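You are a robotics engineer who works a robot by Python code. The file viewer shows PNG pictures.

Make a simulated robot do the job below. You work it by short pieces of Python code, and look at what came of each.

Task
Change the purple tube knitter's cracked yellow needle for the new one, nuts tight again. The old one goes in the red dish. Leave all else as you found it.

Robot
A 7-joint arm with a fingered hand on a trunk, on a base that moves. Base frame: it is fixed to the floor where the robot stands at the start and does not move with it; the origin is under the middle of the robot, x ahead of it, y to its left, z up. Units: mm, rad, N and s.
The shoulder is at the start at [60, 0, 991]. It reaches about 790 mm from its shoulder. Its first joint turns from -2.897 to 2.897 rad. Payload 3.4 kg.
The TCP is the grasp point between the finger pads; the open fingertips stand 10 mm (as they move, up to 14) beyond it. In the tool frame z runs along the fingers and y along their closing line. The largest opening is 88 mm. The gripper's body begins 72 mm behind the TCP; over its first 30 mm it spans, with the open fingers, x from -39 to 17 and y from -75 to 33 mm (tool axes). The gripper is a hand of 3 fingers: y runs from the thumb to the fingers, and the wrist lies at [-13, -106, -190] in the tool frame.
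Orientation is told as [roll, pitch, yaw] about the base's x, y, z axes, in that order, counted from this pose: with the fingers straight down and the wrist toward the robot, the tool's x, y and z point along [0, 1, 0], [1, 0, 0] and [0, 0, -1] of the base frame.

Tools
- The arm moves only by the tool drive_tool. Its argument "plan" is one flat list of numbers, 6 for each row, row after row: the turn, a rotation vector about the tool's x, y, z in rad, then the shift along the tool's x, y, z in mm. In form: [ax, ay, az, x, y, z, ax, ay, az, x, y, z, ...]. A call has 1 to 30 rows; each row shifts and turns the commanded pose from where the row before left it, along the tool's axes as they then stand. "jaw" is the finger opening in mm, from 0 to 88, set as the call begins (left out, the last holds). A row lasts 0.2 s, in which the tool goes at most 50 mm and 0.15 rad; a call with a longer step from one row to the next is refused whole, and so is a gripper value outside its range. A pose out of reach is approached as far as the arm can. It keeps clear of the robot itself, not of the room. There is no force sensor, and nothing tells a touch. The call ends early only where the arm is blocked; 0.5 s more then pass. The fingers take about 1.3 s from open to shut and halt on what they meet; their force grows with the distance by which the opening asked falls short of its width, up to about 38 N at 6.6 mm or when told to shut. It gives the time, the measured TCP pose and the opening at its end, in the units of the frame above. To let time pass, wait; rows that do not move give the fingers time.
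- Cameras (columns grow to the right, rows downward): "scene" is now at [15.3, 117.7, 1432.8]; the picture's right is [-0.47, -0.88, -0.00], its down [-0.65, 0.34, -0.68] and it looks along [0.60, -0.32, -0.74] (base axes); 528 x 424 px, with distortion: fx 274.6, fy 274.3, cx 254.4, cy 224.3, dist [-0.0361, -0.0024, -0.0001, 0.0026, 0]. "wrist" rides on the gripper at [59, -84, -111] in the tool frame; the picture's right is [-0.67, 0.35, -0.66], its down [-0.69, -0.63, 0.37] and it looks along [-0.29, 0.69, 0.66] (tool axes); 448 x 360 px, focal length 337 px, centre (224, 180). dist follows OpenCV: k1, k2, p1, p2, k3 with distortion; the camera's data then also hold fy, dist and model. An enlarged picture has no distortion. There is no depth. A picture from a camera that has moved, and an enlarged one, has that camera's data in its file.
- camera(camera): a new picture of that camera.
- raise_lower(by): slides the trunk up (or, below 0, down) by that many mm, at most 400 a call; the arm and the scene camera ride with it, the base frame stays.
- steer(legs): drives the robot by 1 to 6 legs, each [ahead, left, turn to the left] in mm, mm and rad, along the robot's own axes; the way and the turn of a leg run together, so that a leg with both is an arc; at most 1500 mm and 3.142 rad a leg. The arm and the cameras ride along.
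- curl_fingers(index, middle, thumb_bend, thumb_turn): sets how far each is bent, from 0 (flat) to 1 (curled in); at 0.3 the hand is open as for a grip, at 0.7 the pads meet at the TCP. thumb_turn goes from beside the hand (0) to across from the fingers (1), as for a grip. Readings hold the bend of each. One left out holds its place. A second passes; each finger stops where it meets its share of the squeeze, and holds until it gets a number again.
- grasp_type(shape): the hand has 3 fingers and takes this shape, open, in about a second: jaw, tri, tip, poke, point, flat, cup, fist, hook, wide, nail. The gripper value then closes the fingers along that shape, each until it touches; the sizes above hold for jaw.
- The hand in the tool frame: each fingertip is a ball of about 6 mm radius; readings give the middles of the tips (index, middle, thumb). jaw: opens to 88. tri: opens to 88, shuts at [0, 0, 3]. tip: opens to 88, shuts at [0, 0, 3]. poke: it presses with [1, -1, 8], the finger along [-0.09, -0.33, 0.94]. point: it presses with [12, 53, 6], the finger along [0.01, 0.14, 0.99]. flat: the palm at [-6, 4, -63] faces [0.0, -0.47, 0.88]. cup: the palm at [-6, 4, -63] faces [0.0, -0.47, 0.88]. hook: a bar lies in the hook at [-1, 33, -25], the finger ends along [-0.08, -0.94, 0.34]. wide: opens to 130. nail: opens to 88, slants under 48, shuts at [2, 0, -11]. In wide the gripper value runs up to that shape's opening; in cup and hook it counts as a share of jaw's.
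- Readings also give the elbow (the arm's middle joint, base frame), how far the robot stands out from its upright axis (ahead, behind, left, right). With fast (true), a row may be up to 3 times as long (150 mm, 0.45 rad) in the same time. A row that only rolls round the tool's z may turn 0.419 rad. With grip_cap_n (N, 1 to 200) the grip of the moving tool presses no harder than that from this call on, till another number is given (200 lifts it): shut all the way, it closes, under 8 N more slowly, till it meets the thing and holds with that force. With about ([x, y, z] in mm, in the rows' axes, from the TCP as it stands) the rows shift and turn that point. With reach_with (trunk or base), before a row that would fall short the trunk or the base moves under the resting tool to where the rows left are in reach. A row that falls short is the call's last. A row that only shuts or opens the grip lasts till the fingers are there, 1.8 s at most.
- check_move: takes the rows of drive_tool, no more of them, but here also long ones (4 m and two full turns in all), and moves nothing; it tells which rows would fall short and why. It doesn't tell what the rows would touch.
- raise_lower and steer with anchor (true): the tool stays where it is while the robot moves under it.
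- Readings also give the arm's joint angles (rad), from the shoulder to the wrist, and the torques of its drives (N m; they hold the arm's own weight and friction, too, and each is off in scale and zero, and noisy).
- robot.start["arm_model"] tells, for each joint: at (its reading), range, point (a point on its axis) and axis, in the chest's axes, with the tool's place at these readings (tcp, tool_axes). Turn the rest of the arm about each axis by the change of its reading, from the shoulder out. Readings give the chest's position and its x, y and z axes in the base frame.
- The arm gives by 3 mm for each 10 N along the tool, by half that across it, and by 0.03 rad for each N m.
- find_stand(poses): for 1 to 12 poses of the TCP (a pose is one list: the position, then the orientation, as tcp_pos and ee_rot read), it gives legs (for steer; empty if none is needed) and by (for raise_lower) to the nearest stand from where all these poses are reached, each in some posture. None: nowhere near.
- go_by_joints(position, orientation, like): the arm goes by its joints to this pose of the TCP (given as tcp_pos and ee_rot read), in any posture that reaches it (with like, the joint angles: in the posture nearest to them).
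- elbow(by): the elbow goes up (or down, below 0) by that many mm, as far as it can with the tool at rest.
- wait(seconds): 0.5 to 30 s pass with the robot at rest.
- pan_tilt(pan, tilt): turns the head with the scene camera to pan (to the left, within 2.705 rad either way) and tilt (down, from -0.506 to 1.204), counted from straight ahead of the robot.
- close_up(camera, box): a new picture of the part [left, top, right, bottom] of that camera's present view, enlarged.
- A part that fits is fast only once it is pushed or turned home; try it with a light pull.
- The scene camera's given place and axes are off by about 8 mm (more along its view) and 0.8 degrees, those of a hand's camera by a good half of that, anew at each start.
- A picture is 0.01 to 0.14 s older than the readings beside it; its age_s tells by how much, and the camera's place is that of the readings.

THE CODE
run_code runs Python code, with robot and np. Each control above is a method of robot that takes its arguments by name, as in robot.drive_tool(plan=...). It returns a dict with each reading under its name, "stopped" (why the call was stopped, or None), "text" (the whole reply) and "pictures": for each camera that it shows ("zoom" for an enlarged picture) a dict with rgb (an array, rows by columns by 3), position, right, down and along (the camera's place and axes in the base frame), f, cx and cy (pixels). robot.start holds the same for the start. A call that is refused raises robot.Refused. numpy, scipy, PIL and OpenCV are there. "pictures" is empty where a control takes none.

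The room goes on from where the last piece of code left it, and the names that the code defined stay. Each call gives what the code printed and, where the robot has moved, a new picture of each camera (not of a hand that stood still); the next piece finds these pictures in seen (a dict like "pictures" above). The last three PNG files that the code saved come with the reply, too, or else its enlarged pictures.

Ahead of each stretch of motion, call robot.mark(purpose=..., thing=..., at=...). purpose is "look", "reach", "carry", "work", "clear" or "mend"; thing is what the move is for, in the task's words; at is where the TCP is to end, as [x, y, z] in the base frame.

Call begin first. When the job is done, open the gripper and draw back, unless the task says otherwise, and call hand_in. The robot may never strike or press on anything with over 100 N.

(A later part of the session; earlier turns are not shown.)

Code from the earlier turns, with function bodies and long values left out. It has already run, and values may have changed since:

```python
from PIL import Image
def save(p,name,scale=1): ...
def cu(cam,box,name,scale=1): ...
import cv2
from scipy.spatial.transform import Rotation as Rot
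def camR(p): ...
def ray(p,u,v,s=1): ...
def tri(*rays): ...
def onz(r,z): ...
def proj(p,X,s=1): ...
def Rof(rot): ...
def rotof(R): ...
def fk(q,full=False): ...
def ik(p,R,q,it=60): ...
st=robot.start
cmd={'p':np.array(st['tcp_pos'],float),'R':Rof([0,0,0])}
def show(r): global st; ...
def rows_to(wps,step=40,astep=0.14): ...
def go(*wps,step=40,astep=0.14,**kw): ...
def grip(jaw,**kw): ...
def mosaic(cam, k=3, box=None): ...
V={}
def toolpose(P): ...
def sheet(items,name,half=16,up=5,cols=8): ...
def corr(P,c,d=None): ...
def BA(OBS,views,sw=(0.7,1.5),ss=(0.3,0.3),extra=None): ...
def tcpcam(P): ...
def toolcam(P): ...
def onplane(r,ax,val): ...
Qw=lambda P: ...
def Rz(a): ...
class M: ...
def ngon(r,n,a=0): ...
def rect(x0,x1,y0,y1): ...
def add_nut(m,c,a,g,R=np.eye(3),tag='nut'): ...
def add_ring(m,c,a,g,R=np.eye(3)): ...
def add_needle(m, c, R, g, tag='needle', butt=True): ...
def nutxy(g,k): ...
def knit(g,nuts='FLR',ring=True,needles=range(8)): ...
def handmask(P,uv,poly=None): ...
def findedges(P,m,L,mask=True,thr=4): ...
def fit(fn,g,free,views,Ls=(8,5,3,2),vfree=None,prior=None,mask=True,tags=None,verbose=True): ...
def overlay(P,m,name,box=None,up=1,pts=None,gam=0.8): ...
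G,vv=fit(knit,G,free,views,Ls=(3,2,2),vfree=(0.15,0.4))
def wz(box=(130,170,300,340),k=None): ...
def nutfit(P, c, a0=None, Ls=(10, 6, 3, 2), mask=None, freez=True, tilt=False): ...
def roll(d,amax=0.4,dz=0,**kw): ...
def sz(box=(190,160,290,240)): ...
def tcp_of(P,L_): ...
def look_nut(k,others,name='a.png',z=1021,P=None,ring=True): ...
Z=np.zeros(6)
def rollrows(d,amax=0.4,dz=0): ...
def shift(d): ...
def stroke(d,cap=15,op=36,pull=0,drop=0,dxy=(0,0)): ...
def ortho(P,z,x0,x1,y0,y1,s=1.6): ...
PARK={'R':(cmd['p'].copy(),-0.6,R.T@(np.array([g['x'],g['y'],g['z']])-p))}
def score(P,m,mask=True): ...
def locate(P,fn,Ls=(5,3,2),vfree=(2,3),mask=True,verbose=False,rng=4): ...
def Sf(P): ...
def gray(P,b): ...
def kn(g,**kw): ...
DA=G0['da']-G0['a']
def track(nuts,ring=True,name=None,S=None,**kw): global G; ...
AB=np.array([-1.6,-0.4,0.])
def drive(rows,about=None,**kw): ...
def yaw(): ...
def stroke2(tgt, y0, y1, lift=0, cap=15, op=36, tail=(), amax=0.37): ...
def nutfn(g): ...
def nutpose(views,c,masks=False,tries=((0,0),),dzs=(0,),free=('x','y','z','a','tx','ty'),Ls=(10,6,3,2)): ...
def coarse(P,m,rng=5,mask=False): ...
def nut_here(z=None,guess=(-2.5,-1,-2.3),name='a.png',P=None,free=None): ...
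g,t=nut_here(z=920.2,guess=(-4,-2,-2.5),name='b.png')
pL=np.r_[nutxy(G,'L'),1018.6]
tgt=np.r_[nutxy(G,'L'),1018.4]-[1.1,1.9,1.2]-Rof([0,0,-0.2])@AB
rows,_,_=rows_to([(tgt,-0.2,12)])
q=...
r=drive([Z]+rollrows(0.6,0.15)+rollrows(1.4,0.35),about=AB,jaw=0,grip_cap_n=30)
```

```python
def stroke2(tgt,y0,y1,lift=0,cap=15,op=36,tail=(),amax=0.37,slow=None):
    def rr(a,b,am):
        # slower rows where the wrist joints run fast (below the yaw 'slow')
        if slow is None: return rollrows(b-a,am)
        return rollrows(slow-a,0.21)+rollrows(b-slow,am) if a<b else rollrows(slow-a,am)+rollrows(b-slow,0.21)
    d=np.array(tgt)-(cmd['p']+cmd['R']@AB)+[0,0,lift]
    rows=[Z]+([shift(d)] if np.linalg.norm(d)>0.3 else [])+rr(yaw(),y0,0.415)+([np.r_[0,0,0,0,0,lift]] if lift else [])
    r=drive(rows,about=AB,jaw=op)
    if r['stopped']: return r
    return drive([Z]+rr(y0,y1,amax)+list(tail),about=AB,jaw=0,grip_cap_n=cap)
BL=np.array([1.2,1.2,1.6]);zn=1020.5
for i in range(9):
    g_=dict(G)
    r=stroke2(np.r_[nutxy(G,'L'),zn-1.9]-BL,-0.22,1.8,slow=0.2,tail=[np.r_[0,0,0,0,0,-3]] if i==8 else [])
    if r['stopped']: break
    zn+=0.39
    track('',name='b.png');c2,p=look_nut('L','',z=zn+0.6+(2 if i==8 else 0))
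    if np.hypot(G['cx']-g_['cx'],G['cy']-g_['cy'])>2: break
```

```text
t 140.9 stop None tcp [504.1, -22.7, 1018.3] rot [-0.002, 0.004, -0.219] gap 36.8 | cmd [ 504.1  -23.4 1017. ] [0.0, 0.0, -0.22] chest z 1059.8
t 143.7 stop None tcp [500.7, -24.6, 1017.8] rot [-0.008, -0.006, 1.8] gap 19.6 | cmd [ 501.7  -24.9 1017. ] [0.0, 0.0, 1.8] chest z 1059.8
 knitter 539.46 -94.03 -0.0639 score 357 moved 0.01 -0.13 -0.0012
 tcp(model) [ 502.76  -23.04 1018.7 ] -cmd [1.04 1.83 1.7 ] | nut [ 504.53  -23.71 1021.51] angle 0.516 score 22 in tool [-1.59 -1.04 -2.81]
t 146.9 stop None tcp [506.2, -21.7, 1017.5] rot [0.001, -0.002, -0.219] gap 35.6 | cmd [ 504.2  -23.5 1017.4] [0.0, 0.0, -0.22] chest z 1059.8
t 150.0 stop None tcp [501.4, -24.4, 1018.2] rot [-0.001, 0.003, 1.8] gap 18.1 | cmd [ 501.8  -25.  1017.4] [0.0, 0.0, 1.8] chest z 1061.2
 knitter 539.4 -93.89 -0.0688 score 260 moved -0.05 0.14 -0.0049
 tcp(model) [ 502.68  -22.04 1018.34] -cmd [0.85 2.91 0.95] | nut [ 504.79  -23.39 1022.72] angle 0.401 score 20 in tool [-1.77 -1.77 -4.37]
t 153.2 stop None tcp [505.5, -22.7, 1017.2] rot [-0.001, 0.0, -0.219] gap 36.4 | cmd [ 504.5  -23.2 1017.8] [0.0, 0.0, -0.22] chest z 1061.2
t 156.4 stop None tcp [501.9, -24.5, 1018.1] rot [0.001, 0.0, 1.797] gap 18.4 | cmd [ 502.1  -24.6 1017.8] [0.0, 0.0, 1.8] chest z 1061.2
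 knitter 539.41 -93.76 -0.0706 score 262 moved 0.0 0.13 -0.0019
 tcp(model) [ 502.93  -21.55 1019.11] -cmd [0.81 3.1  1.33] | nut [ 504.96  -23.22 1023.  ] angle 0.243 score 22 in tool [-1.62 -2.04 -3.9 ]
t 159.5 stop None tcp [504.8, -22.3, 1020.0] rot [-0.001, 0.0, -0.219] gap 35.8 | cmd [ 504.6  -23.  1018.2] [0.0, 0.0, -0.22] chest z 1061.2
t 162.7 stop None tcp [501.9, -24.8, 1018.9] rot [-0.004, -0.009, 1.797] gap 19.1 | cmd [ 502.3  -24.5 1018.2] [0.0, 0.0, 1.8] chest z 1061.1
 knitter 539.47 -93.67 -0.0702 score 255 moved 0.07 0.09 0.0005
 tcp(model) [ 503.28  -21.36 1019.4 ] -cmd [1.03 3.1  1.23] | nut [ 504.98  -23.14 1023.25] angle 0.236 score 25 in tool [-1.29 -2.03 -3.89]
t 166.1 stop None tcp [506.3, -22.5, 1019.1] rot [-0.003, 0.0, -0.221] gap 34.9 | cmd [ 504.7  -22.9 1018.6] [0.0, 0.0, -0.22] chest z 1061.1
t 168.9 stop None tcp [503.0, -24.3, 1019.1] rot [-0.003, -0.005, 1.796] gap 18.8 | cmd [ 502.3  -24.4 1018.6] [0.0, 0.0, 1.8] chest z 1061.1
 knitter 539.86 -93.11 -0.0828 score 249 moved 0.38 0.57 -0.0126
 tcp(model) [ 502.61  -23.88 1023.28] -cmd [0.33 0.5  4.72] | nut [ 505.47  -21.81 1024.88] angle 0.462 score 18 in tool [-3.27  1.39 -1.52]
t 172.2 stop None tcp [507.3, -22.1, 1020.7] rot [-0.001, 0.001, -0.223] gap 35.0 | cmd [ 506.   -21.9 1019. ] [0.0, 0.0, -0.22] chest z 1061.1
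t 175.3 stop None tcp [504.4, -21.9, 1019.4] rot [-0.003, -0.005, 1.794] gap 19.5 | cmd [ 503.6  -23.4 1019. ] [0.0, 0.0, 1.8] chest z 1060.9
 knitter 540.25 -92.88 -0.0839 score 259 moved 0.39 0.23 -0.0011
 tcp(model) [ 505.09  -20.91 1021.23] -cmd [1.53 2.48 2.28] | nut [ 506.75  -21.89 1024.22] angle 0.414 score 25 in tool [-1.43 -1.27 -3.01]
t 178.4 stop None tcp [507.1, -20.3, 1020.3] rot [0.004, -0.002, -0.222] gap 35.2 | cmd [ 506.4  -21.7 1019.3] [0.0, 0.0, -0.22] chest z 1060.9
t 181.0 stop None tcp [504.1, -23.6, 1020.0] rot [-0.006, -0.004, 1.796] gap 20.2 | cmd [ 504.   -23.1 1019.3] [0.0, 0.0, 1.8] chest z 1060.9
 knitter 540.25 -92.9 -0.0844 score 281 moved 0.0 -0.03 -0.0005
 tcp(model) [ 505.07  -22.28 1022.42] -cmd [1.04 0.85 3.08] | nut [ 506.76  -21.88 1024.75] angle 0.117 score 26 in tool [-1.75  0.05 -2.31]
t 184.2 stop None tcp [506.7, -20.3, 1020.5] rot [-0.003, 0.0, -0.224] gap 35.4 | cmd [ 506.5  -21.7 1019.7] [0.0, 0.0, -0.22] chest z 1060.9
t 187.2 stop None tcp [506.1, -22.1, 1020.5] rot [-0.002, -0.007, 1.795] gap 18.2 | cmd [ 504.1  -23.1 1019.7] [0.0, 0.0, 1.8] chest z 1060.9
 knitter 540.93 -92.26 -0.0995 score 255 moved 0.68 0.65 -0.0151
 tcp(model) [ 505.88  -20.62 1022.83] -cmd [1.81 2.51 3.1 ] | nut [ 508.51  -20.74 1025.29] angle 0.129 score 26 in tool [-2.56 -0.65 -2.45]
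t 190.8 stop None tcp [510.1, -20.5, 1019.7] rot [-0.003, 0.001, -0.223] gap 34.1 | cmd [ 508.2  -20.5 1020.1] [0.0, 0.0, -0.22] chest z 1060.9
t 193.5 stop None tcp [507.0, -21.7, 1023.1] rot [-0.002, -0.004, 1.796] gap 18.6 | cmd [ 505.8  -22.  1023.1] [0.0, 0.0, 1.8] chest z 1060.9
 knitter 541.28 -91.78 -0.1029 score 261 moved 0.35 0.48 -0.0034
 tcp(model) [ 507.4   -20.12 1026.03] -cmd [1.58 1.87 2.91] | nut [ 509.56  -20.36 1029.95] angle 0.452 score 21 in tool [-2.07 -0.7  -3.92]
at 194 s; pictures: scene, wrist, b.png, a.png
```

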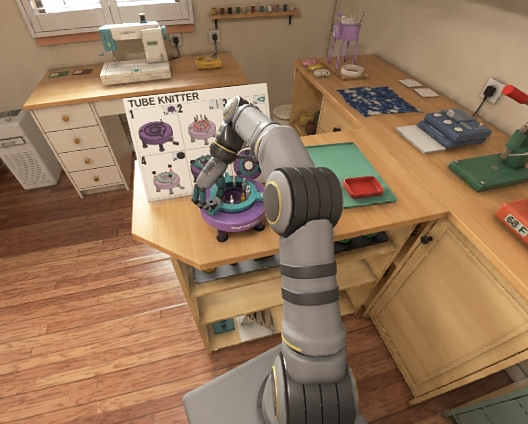

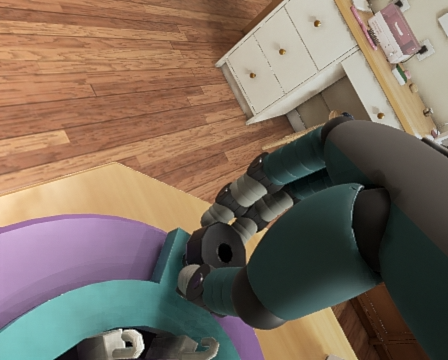

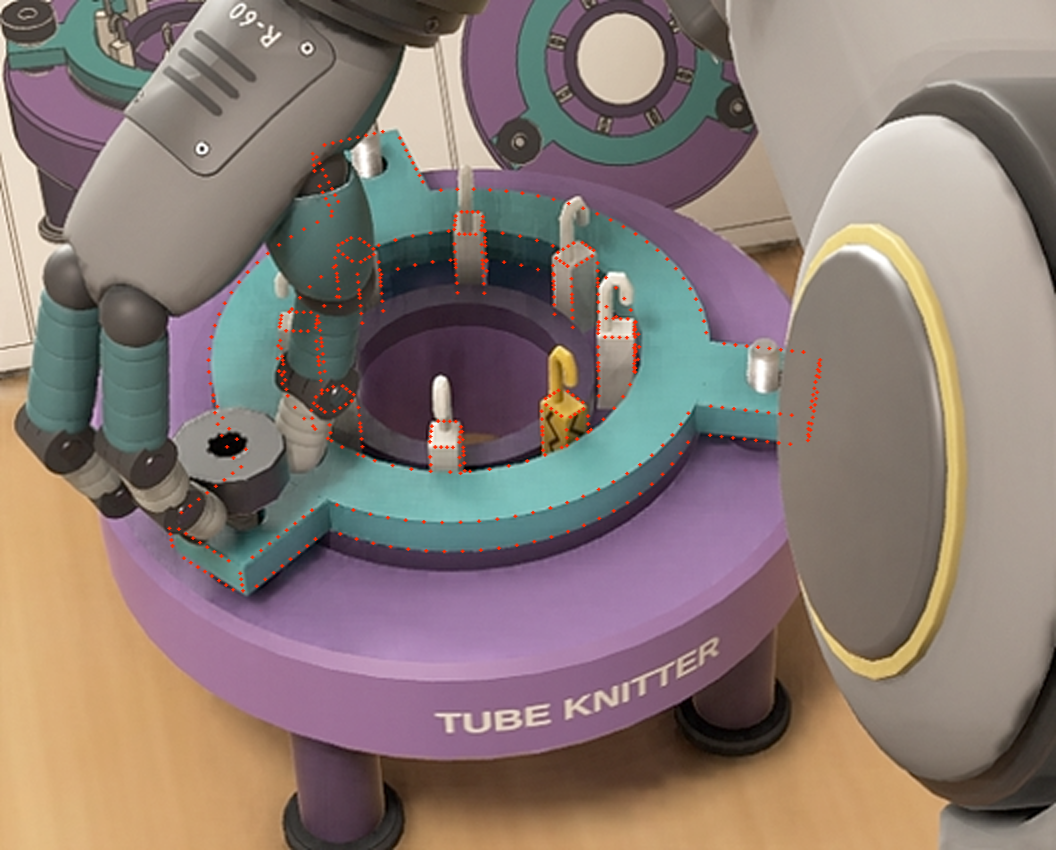

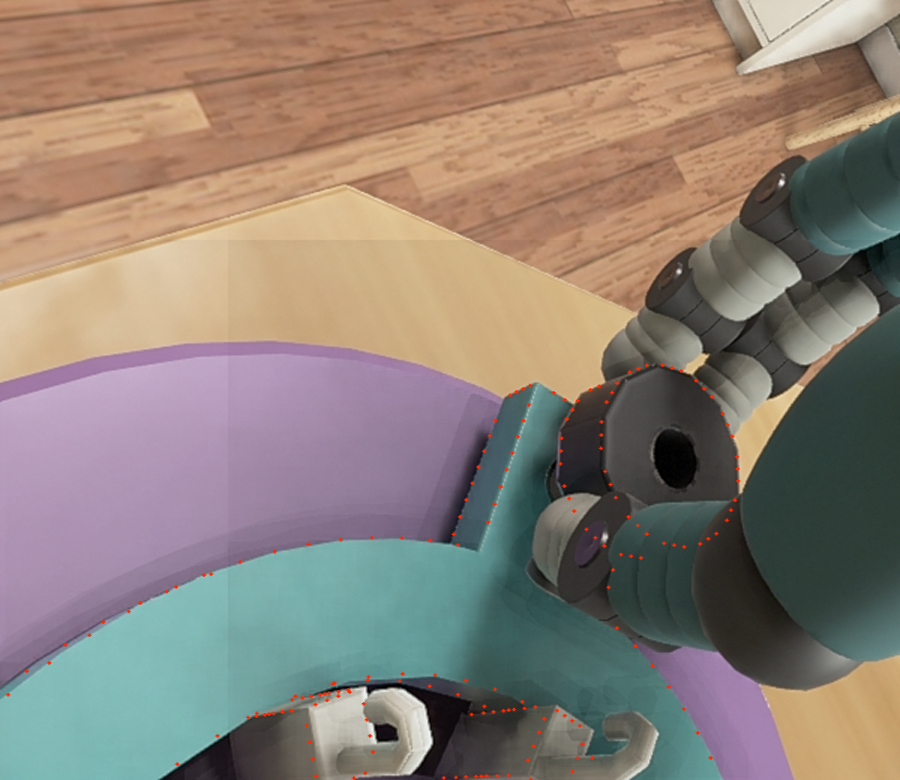

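```python
robot.mark(purpose='carry',thing='left nut',at=[545,-422,917])
p0=cmd['p'].copy()
wps=[(p0+[0,0,9],None,4.5),(p0+[0,0,33],None,12),([512,-90,1065],1.05),([525,-240,1060],0.2),([543,-405,1015],-0.5),([545,-422,965],-0.6,30),([545,-422,927],-0.6,20)]
rows,_,_=rows_to(wps,astep=0.148);print(len(rows),robot.check_move(plan=[float(x) for x in np.ravel(rows[:30])])['text'])
r=go(*wps,astep=0.148)
g,t=nut_here(guess=(-2.3,-1,-3));V['wL1']=mosaic('wrist',3,(0,0,300,360));track('',name='b.png')
```

```text
25 every row is in reach
fingertips at the last pose, as now bent (base frame): [[559.0, -425.0, 925.0], [552.0, -438.0, 925.0], [531.0, -412.0, 925.0]]
t 199.6 stop None tcp [545.2, -420.6, 929.3] rot [0.003, -0.003, -0.599] gap 18.6 | cmd [ 545. -422.  927.] [0.0, 0.0, -0.6] chest z 1061.4
 nut {'x': 542.977, 'y': -424.701, 'z': 932.113, 'a': 0.175, 'tx': -0.03, 'ty': 0.03} score 26
  tcp [ 544.98 -421.76  929.11] nut in tool [-3.56  0.02 -2.99]
 knitter 541.06 -91.8 -0.0991 score 320 moved -0.22 -0.02 0.0038
at 200 s; pictures: scene, wrist, a.png, b.png
```

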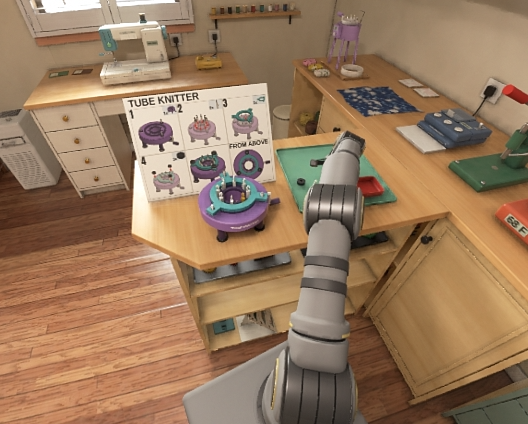

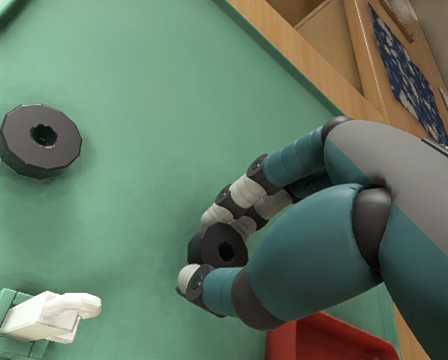

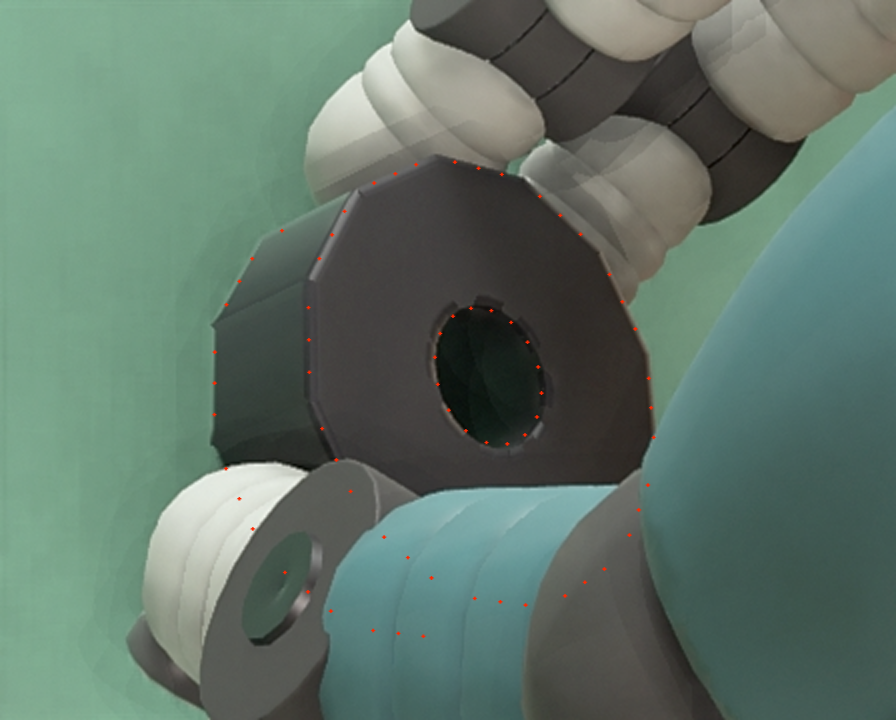

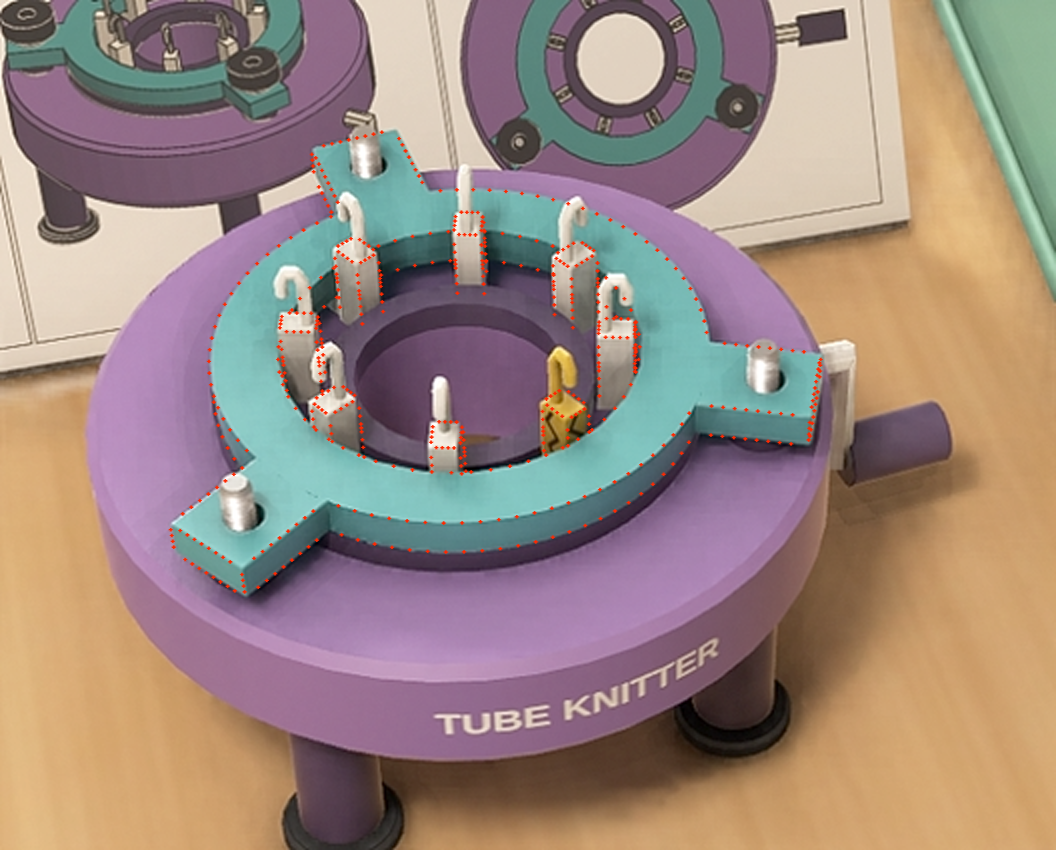

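```python
r=go(([545,-422,915.2],None,6))
robot.mark(purpose='clear',thing='left nut',at=[545,-422,960])
r=grip(38)
g,t=nut_here(z=920.2,guess=(-3,-1,-3.3),name='b.png');PARK['L']=(cmd['p'].copy(),-0.6,t)
# model with the loose ring and the studs
def add_studs(m,g):
    for k in 'FLR':
        c=np.r_[nutxy(g,k),0];m.circle(g.get('sr',2.9),g.get('zs',1016.5),t=c,tag='stud',n=12)
        m.prism(ngon(3.9,12),g['zb'],g.get('zs',1016.5)-1.5,t=c,top=False,bot=False,vert=False)
def kr(g,needles=range(8),ring=True):
    m=M();c=np.array([g['cx'],g['cy'],0])
    if ring: add_ring(m,[g['rx'],g['ry'],g['rz']],g['ra'],g,Rot.from_rotvec([g['rtx'],g['rty'],0]).as_matrix())
    for i in needles:
        R=Rz(g['a']+DA+i*np.pi/4);add_needle(m,c+R@[g['dR'],0,g['dz']],R,g,'needle%d'%i,butt=False)
    add_studs(m,g)
    m.prism(ngon(g['Rb'],32),g['zb']-30,g['zb'],t=c,top=False,bot=False,vert=False)
    m.prism(ngon(34.5,24),g['zb'],g['zb']+7,t=c,top=False,bot=False,vert=False)
    return m
G.update(rx=G['cx'],ry=G['cy'],rz=G['zr'],ra=G['a'],rtx=0,rty=0,zs=1016.5,sr=2.9)
S=Sf(sz((195,165,280,232)));G,_=fit(kr,G,['cx','cy','a','rx','ry','ra'],[S],Ls=(5,3,2));G['da']=G['a']+DA
overlay(S,kr(G),'c.png',up=2)
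aR=G['ra']-2*np.pi/3;yR=aR+np.pi/2;pT=np.array([G['rx']+76*np.cos(aR),G['ry']+76*np.sin(aR),1005.4]);print(pT,yR)
robot.mark(purpose='reach',thing='ring',at=pT.tolist())
r=go(([545,-422,950],-0.6,20),([543,-410,1015],-0.6,35),([505,-220,1050],yR,45),(pT-[1,0.8,1]+[0,0,27],yR,25))
V['wT1']=mosaic('wrist',3,(0,0,300,360));L_=locate(V['wT1'],lambda:kr(G));p,R=tcp_of(V['wT1'],L_);print(p,p-cmd['p'],rotof(R))
overlay(L_,kr(G),'a.png')
```

```text
t 200.5 stop None tcp [545.8, -421.2, 917.1] rot [0.003, -0.003, -0.599] gap 18.6 | cmd [ 545.  -422.   915.2] [0.0, 0.0, -0.6] chest z 1061.4
t 201.9 stop None tcp [545.7, -421.1, 917.1] rot [0.003, -0.003, -0.599] gap 37.2 | cmd [ 545.  -422.   915.2] [0.0, 0.0, -0.6] chest z 1061.4
 nut {'x': 542.095, 'y': -422.664, 'z': 920.2, 'a': 0.152, 'tx': 0.012, 'ty': 0.0} score 47
  tcp [ 544.86 -421.58  917.14] nut in tool [-2.44 -1.66 -3.07]
n [582] med px 0.21 {'cx': 541.074, 'cy': -91.284, 'a': -0.105, 'rx': 540.977, 'ry': -92.218, 'ra': -0.1}
[ 496.57 -153.89 1005.4 ] -0.624054731383735
t 205.6 stop None tcp [497.1, -154.5, 1030.9] rot [0.0, 0.001, -0.623] gap 37.3 | cmd [ 495.6 -154.7 1031.4] [0.0, 0.0, -0.624] chest z 1060.1
[ 495.69 -153.48 1033.12] [0.12 1.21 1.72] [-0.    0.   -0.63]
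at 206 s; pictures: scene, wrist, b.png, c.png, a.png
```

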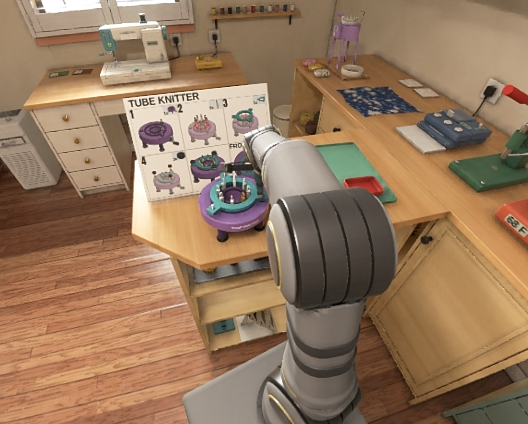

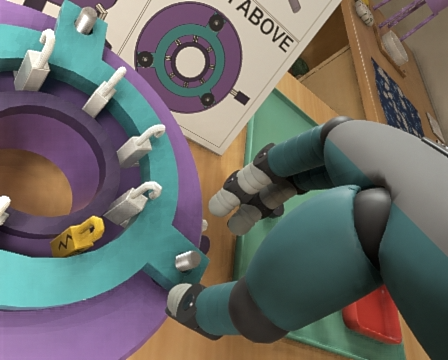

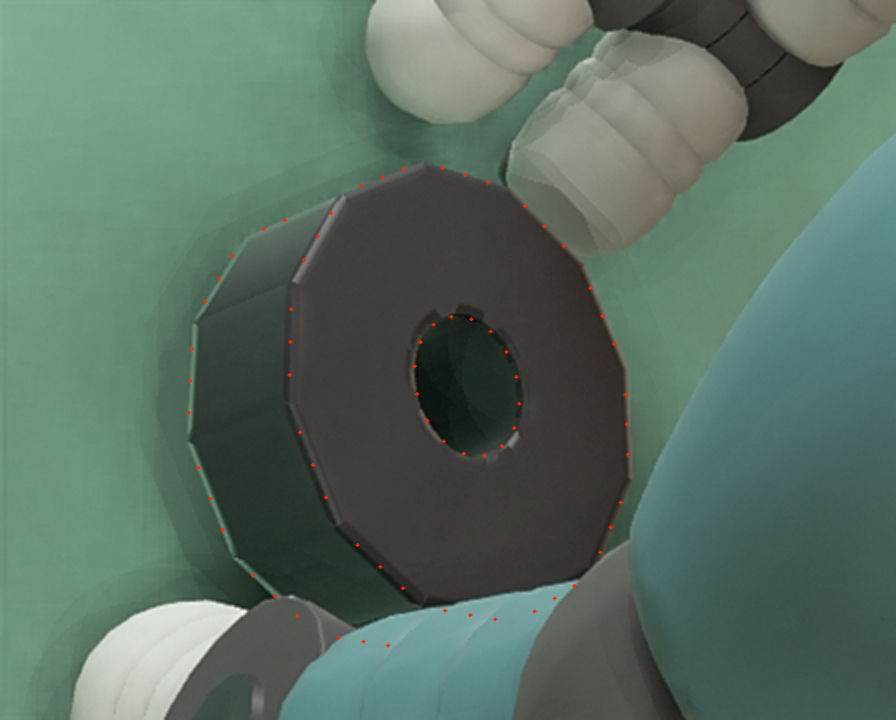

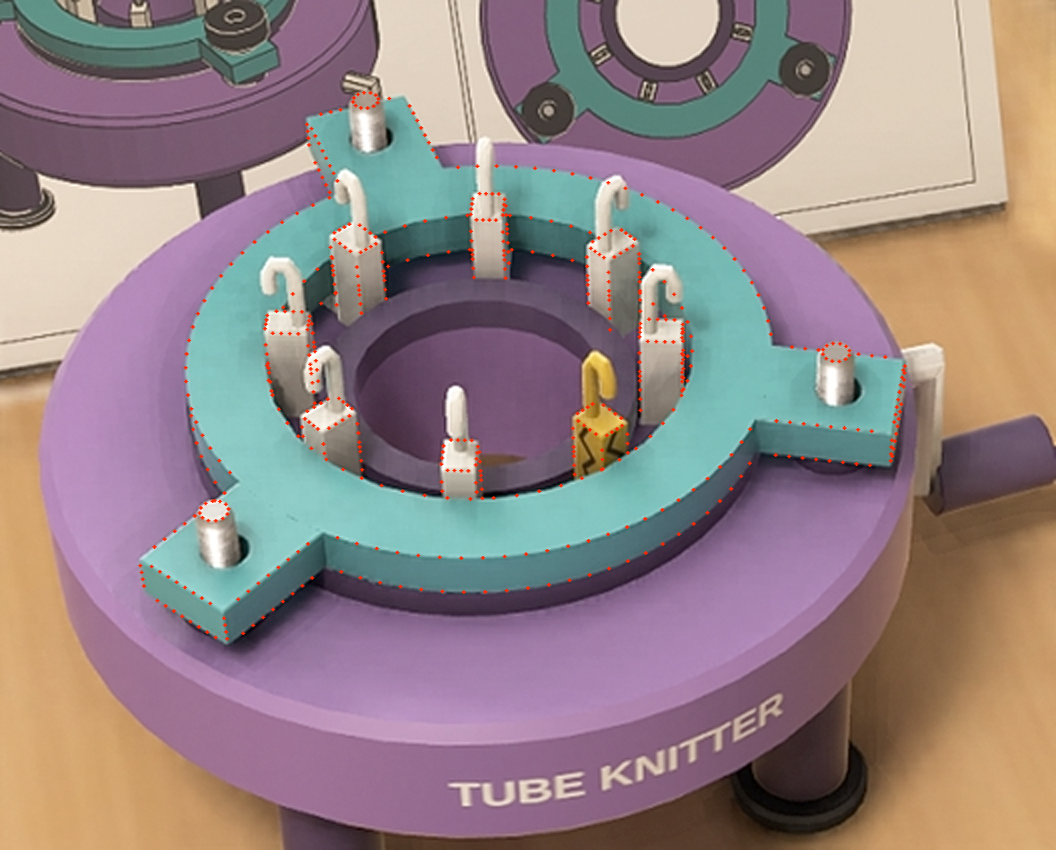

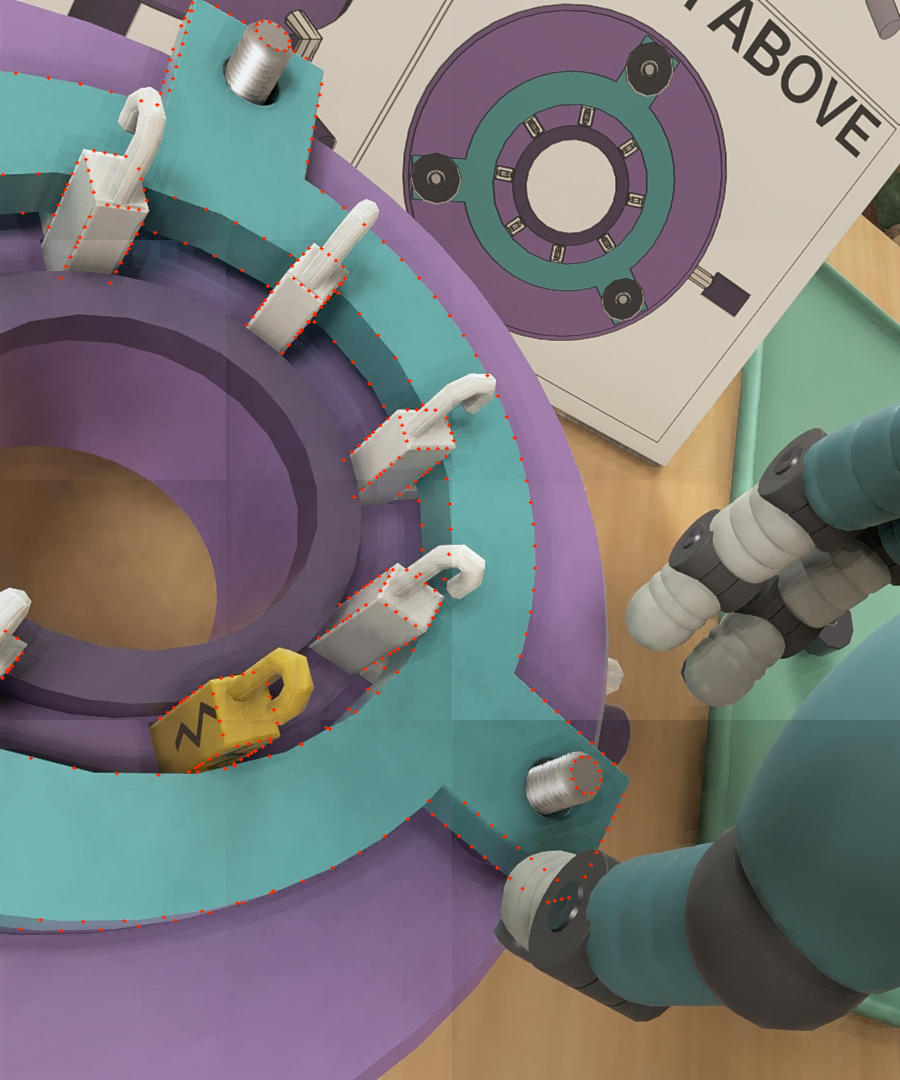

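```python
def ringpose(P_list,g=None,Ls=(8,5,3,2),free=('rx','ry','rz','ra','rtx','rty'),needles=range(8),mask=True):
    g,_=fit(lambda h:kr(h,needles),g or G,list(free),P_list,Ls=Ls,tags=['ring'],verbose=False,mask=mask)
    print(' ring',{k:round(float(g[k]),3) for k in('rx','ry','rz','ra','rtx','rty')},'vs knitter',round(g['rx']-G['cx'],2),round(g['ry']-G['cy'],2),round(g['ra']-G['a'],4));return g
def only(m,tags):
    k=[i for i,t in enumerate(m.tag) if any(t.startswith(x) for x in tags)];n=M();n.E=[m.E[i] for i in k];n.tag=[m.tag[i] for i in k];n.S=m.S;return n
r=go(([496.8,-155.4,1004.3],None,14))
P=mosaic('wrist',2,(0,0,300,360));L_=locate(P,lambda:kr(G));p,R=tcp_of(P,L_);print(p,p-pT)
overlay(L_,kr(G),'b.png',up=1.5)
```

```text
t 206.4 stop None tcp [495.6, -155.7, 1004.8] rot [-0.002, 0.001, -0.623] gap 37.3 | cmd [ 496.8 -155.4 1004.3] [0.0, 0.0, -0.624] chest z 1060.1
[ 495.89 -154.65 1005.37] [-0.68 -0.76 -0.03]
at 206 s; pictures: scene, wrist, b.png
```

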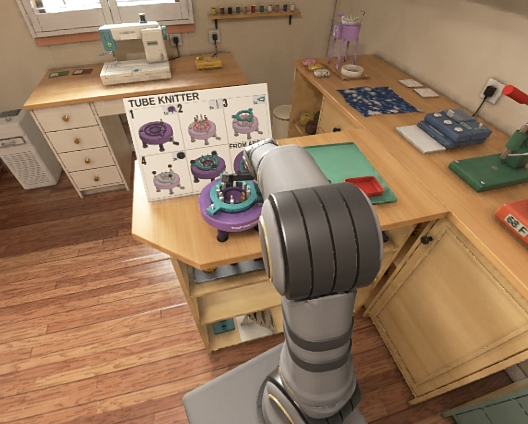

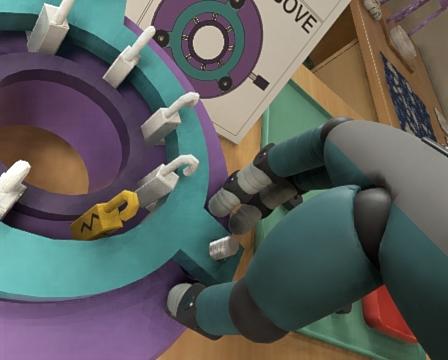

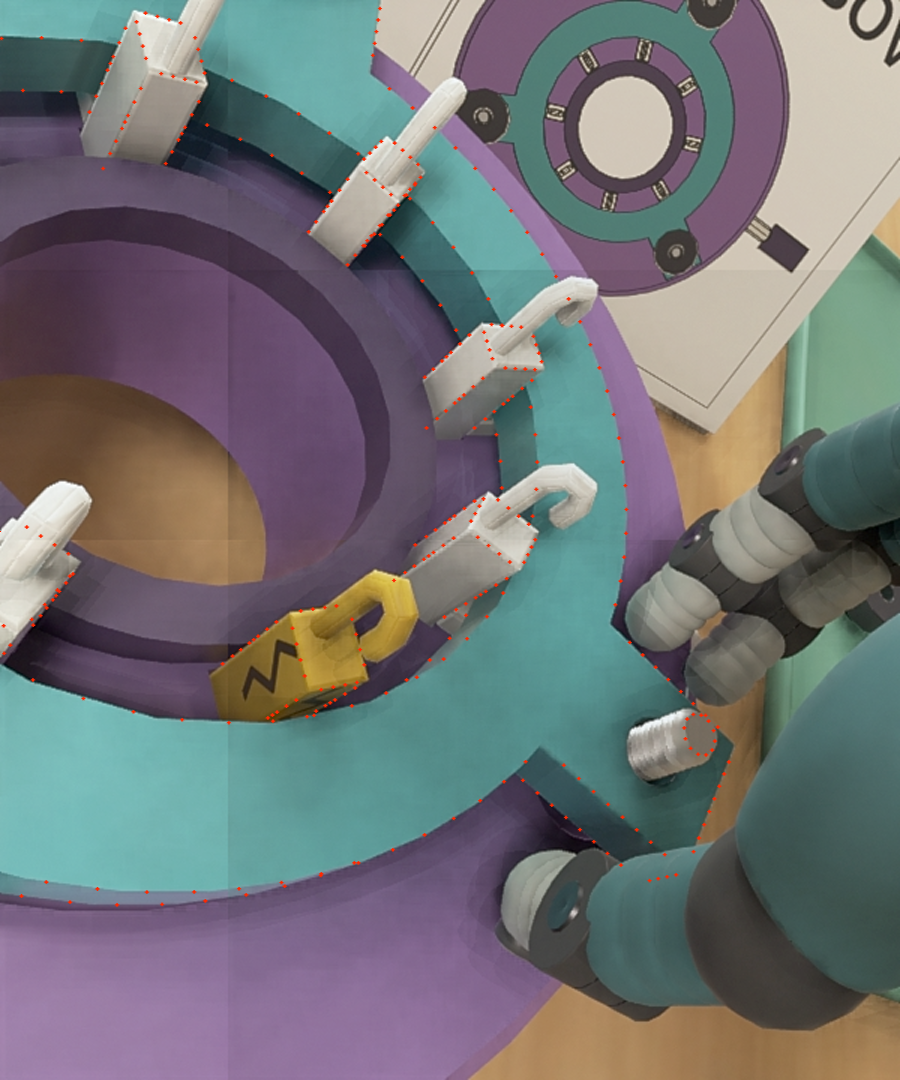

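```python
robot.mark(purpose='carry',thing='ring',at=[528,72,911])
r=drive([Z,shift([0,0,4]),shift([0,0,4])],jaw=0,grip_cap_n=200);print(r['fingertips'])
P=mosaic('wrist',2,(0,0,300,360));L_=locate(P,lambda:only(kr(G),['needle','stud']),rng=2);p,R=tcp_of(P,L_);print(p,p-pT)
S=Sf(sz((195,165,280,232)))
best=None
for tl in (0,0.03,0.06,0.1):
    ax=cmd['R'][:,1]*tl;g=dict(G);g.update(rz=G['zr']+8-76*tl,rtx=-ax[0],rty=-ax[1])
    g=ringpose([L_,S],g);sc=score(L_,only(kr(g),['ring']))+score(S,only(kr(g),['ring']));print(sc)
    if best is None or sc>best[0]: best=(sc,g)
GR=best[1]
overlay(L_,kr(GR),'a.png',up=1.5);overlay(S,kr(GR),'b.png',up=2)
```

```text
t 208.6 stop None tcp [497.2, -154.6, 1014.9] rot [0.0, 0.001, -0.625] gap 14.0 | cmd [ 496.8 -155.4 1012.3] [0.0, 0.0, -0.624] chest z 1060.1
[[4.9, 14.9, 2.4], [-7.4, 15.0, 3.0], [-0.4, -16.2, 2.0]]
[ 497.01 -154.42 1013.81] [ 0.44 -0.52  8.41]
 ring {'rx': 541.261, 'ry': -90.527, 'rz': 1011.304, 'ra': -0.083, 'rtx': -0.041, 'rty': 0.009} vs knitter 0.19 0.76 0.0217
163.97196205127136
 ring {'rx': 541.421, 'ry': -91.148, 'rz': 1009.329, 'ra': -0.094, 'rtx': -0.043, 'rty': 0.044} vs knitter 0.35 0.14 0.0105
257.2377214720998
 ring {'rx': 541.42, 'ry': -91.143, 'rz': 1009.331, 'ra': -0.094, 'rtx': -0.043, 'rty': 0.044} vs knitter 0.35 0.14 0.0105
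255.71563978507282
 ring {'rx': 541.421, 'ry': -91.151, 'rz': 1009.329, 'ra': -0.094, 'rtx': -0.043, 'rty': 0.044} vs knitter 0.35 0.13 0.0105
257.28985879914296
at 209 s; pictures: scene, wrist, a.png, b.png
```

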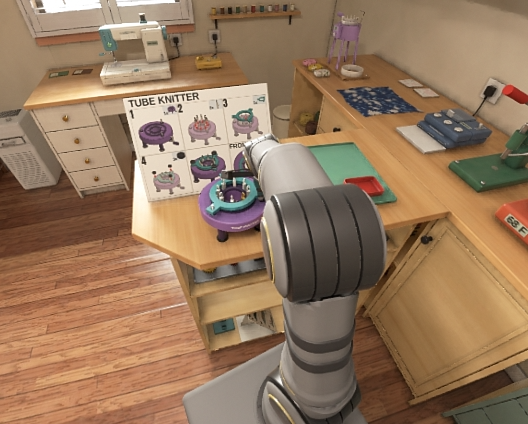

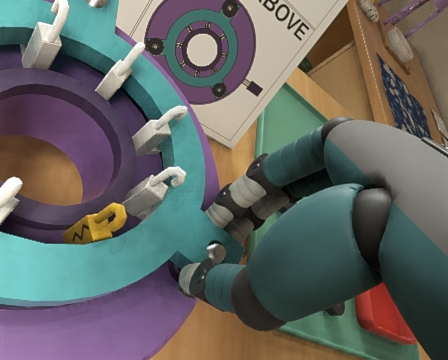

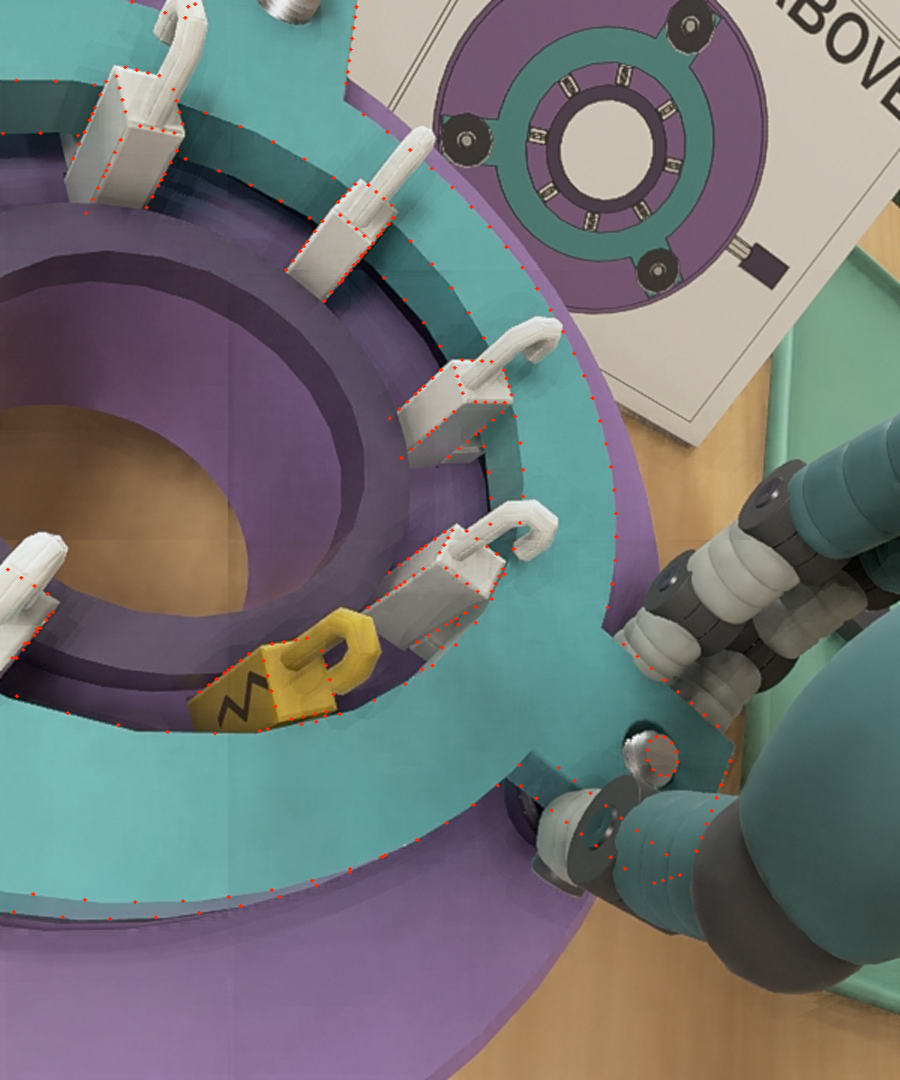

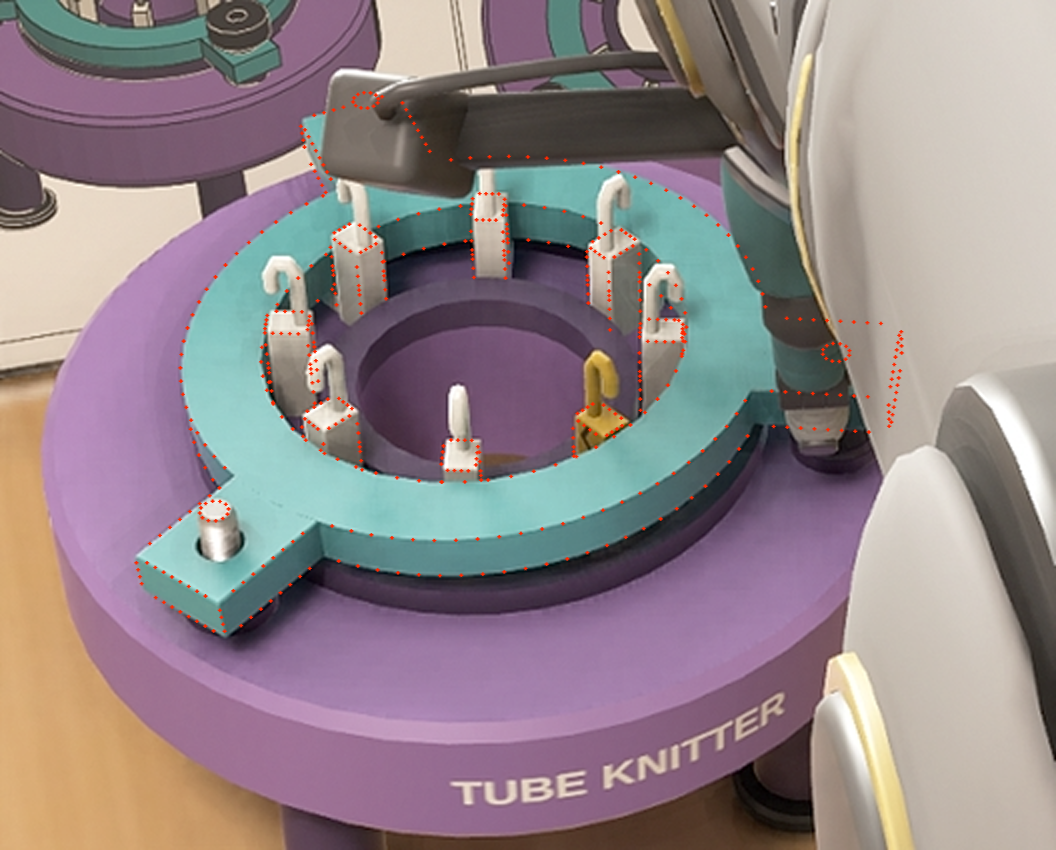

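```python
def ringlook(guesses,name=True,needles=range(8),scene=True,box=(195,160,280,232)):
    P=mosaic('wrist',2,(0,0,300,360));L_=locate(P,lambda:only(kr(GR,needles),['needle','stud']),rng=2);p,R=tcp_of(P,L_)
    S=Sf(sz(box));vs=[L_,S] if scene else [L_];best=None
    for g in guesses:
        g,_=fit(lambda h:kr(h,needles),g,['rx','ry','rz','ra','rtx','rty'],vs,Ls=(8,5,3,2),tags=['ring'],verbose=False);sc=sum(score(v,only(kr(g),['ring'])) for v in vs)
        if best is None or sc>best[0]: best=(sc,g)
    g=best[1];Rr=Rot.from_rotvec([g['rtx'],g['rty'],0]).as_matrix()@Rz(g['ra']);c=np.array([g['rx'],g['ry'],g['rz']])
    print(' tcp',p,'-cmd',p-cmd['p'],'\n ring',{k:round(float(g[k]),3) for k in('rx','ry','rz','ra','rtx','rty')},'score',round(best[0]),'vs knitter',round(g['rx']-G['cx'],2),round(g['ry']-G['cy'],2),round(g['ra']-G['a'],4))
    print(' centre in tool',R.T@(c-p),'normal in tool',(R.T@Rr[:,2]).round(3).tolist())
    for i,k in enumerate('FLR'): h=c+Rr@Rz(i*2*np.pi/3)@[G['Rn'],0,-10];print('  hole',k,'bottom z',round(h[2],1),'off stud',(h[:2]-nutxy(G,k)).round(2))
    if name: overlay(L_,kr(g,needles),'a.png',up=1.5);overlay(S,kr(g,needles),'b.png',up=2)
    return g,p,R
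def gs(z,tls):
    out=[];ax=Rof([0,0,yR])[:,1]
    for tl in tls: g=dict(GR);g.update(rz=z-76*tl,rtx=-ax[0]*tl,rty=-ax[1]*tl);out.append(g)
    return out
r=drive([np.r_[0,0.035,0,0,0,0]]*2,about=[0,0,3]);print(r['fingertips'])
GR,p,R=ringlook(gs(1013.8,(0,0.02,0.04,0.06)))
```

```text
t 209.5 stop None tcp [497.6, -155.0, 1015.1] rot [0.067, -0.003, -0.626] gap 13.9 | cmd [ 496.7 -155.6 1012.3] [0.07, 0.0, -0.624] chest z 1060.1
[[4.9, 14.9, 2.4], [-7.4, 15.0, 3.0], [-0.4, -16.2, 2.0]]
 tcp [ 497.26 -154.87 1014.03] -cmd [0.59 0.7  1.74] 
 ring {'rx': 541.703, 'ry': -91.381, 'rz': 1009.456, 'ra': -0.092, 'rtx': -0.044, 'rty': 0.044} score 293 vs knitter 0.63 -0.1 0.0129
 centre in tool [77.01 -1.31  9.73] normal in tool [0.128, 0.01, -0.992]
  hole F bottom z 996.4 off stud [0.22 0.4 ]
  hole L bottom z 997.8 off stud [-0.76 -0.99]
  hole R bottom z 1004.3 off stud [ 1.12 -1.02]
at 209 s; pictures: scene, wrist, a.png, b.png
```

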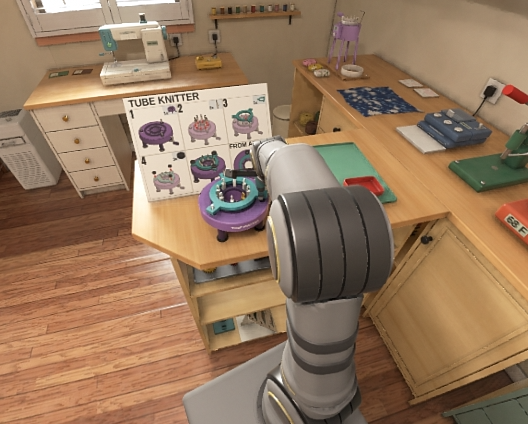

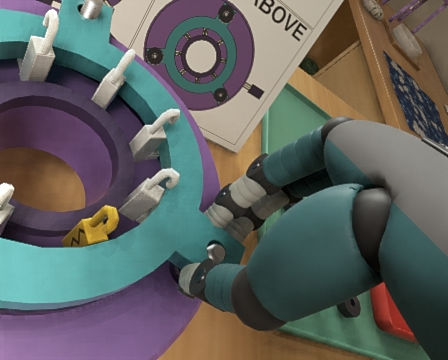

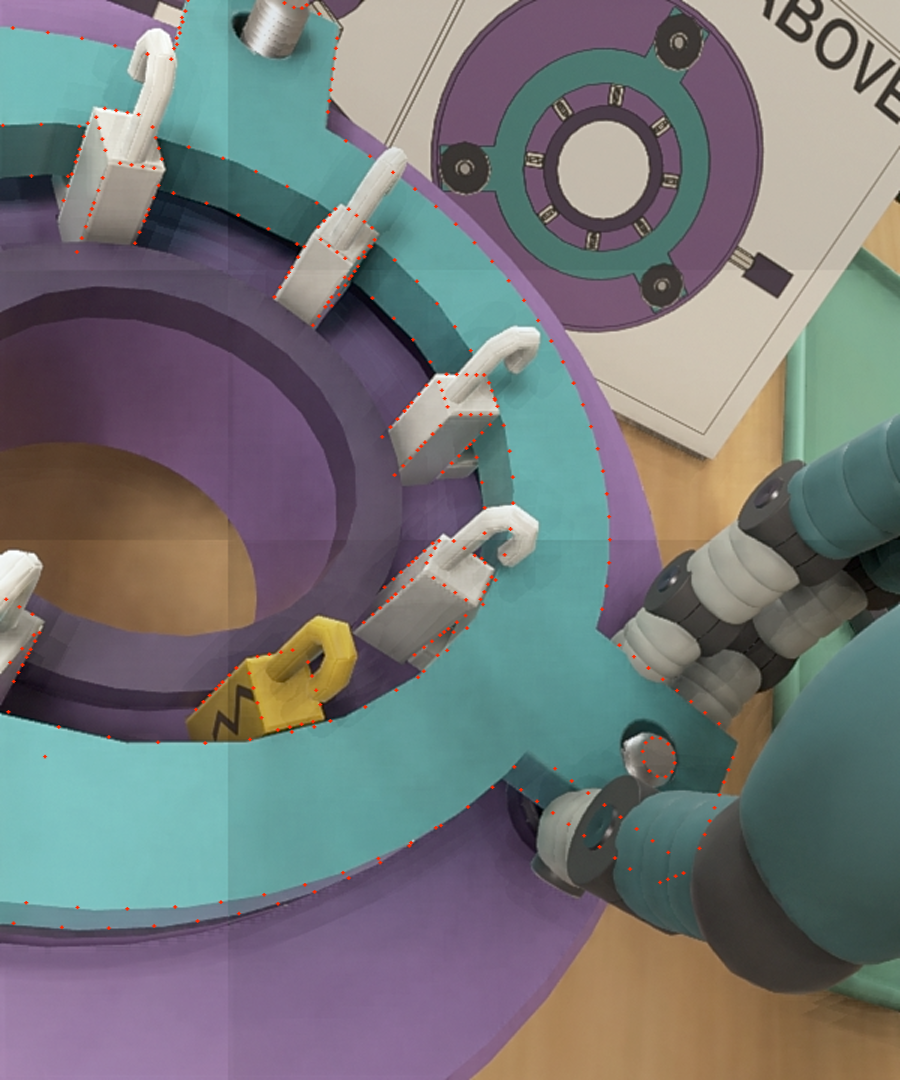

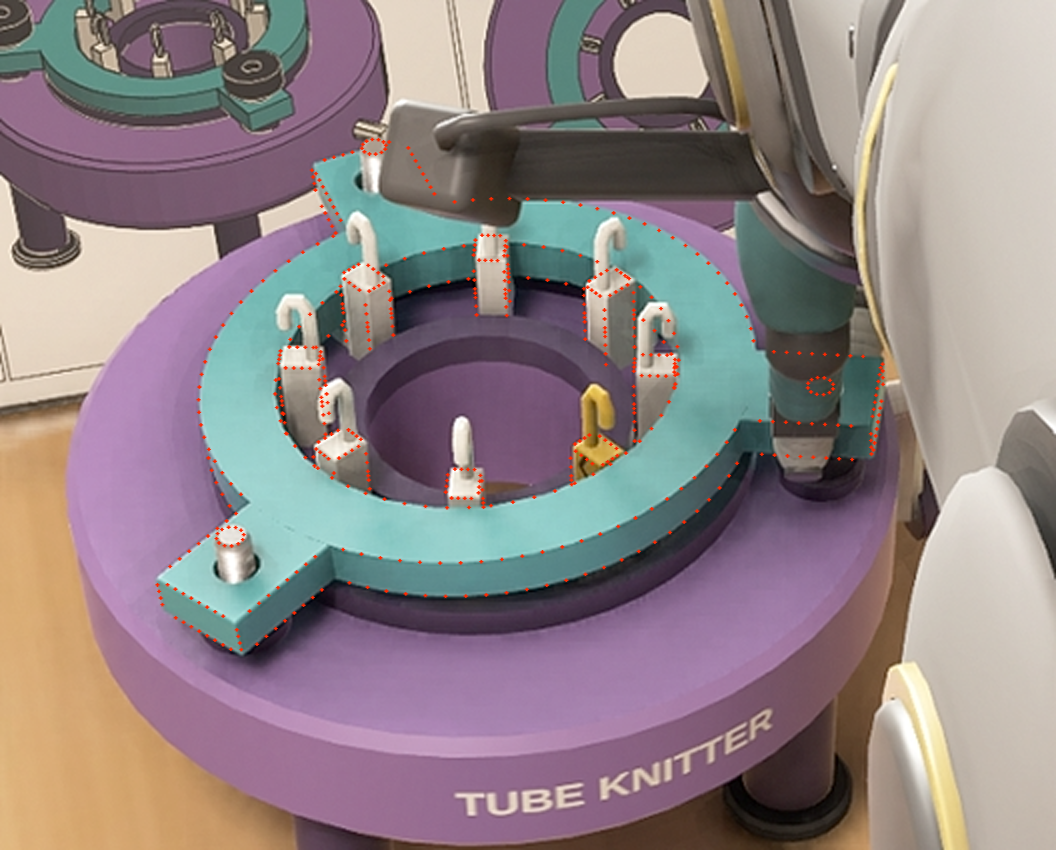

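```python
P2=mosaic('wrist',2,(0,0,300,360))
a=P['rgb'][270:680,340:600];b=P2['rgb'][270:680,340:600]
mix=np.dstack([cv2.cvtColor(a,cv2.COLOR_RGB2GRAY),cv2.cvtColor(b,cv2.COLOR_RGB2GRAY),cv2.cvtColor(b,cv2.COLOR_RGB2GRAY)])
Image.fromarray(cv2.resize(np.hstack([a,b,mix]),None,fx=2,fy=2,interpolation=cv2.INTER_CUBIC)).save('a.png')
z=cu('wrist',[170,185,270,300],'b.png',2);z=cu('scene',[248,185,278,212],'c.png',2)
print(st['text'])
```

```text
t: 209.5
tcp_pos: [497.6, -155.0, 1015.1]
ee_rot: [0.067, -0.003, -0.626]
finger_gap: 13.9
shape: jaw
bend: [0.63, 0.63, 0.61, 1.0]
fingertips: [[4.9, 14.9, 2.4], [-7.4, 15.0, 3.0], [-0.4, -16.2, 2.0]]
joint angles: [-0.147, 0.133, -0.501, 1.934, -0.14, 0.457, 0.424]
joint torques: [0.16, -7.47, -0.12, -5.22, 0.1, -0.55, 0.01]
elbow: [126.0, -5.6, 1314.2]
joints allow a turn about the tool's z of: [2.094, 0.0]
trunk travel left (down, up): [-534.0, 56.0]
robot x, y, heading: [0.1, 1.8, 0.003]
stands out: [535.0, 245.0, 239.0, 237.0]
chest position: [-1.4, 1.1, 1060.1]
chest axes: [[1.0, 0.0, 0.0003], [0.0, 1.0, -0.0004], [-0.0003, 0.0004, 1.0]]
head pan, tilt: [-0.487, 0.827]
at 209 s; pictures: a.png, b.png, c.png
```

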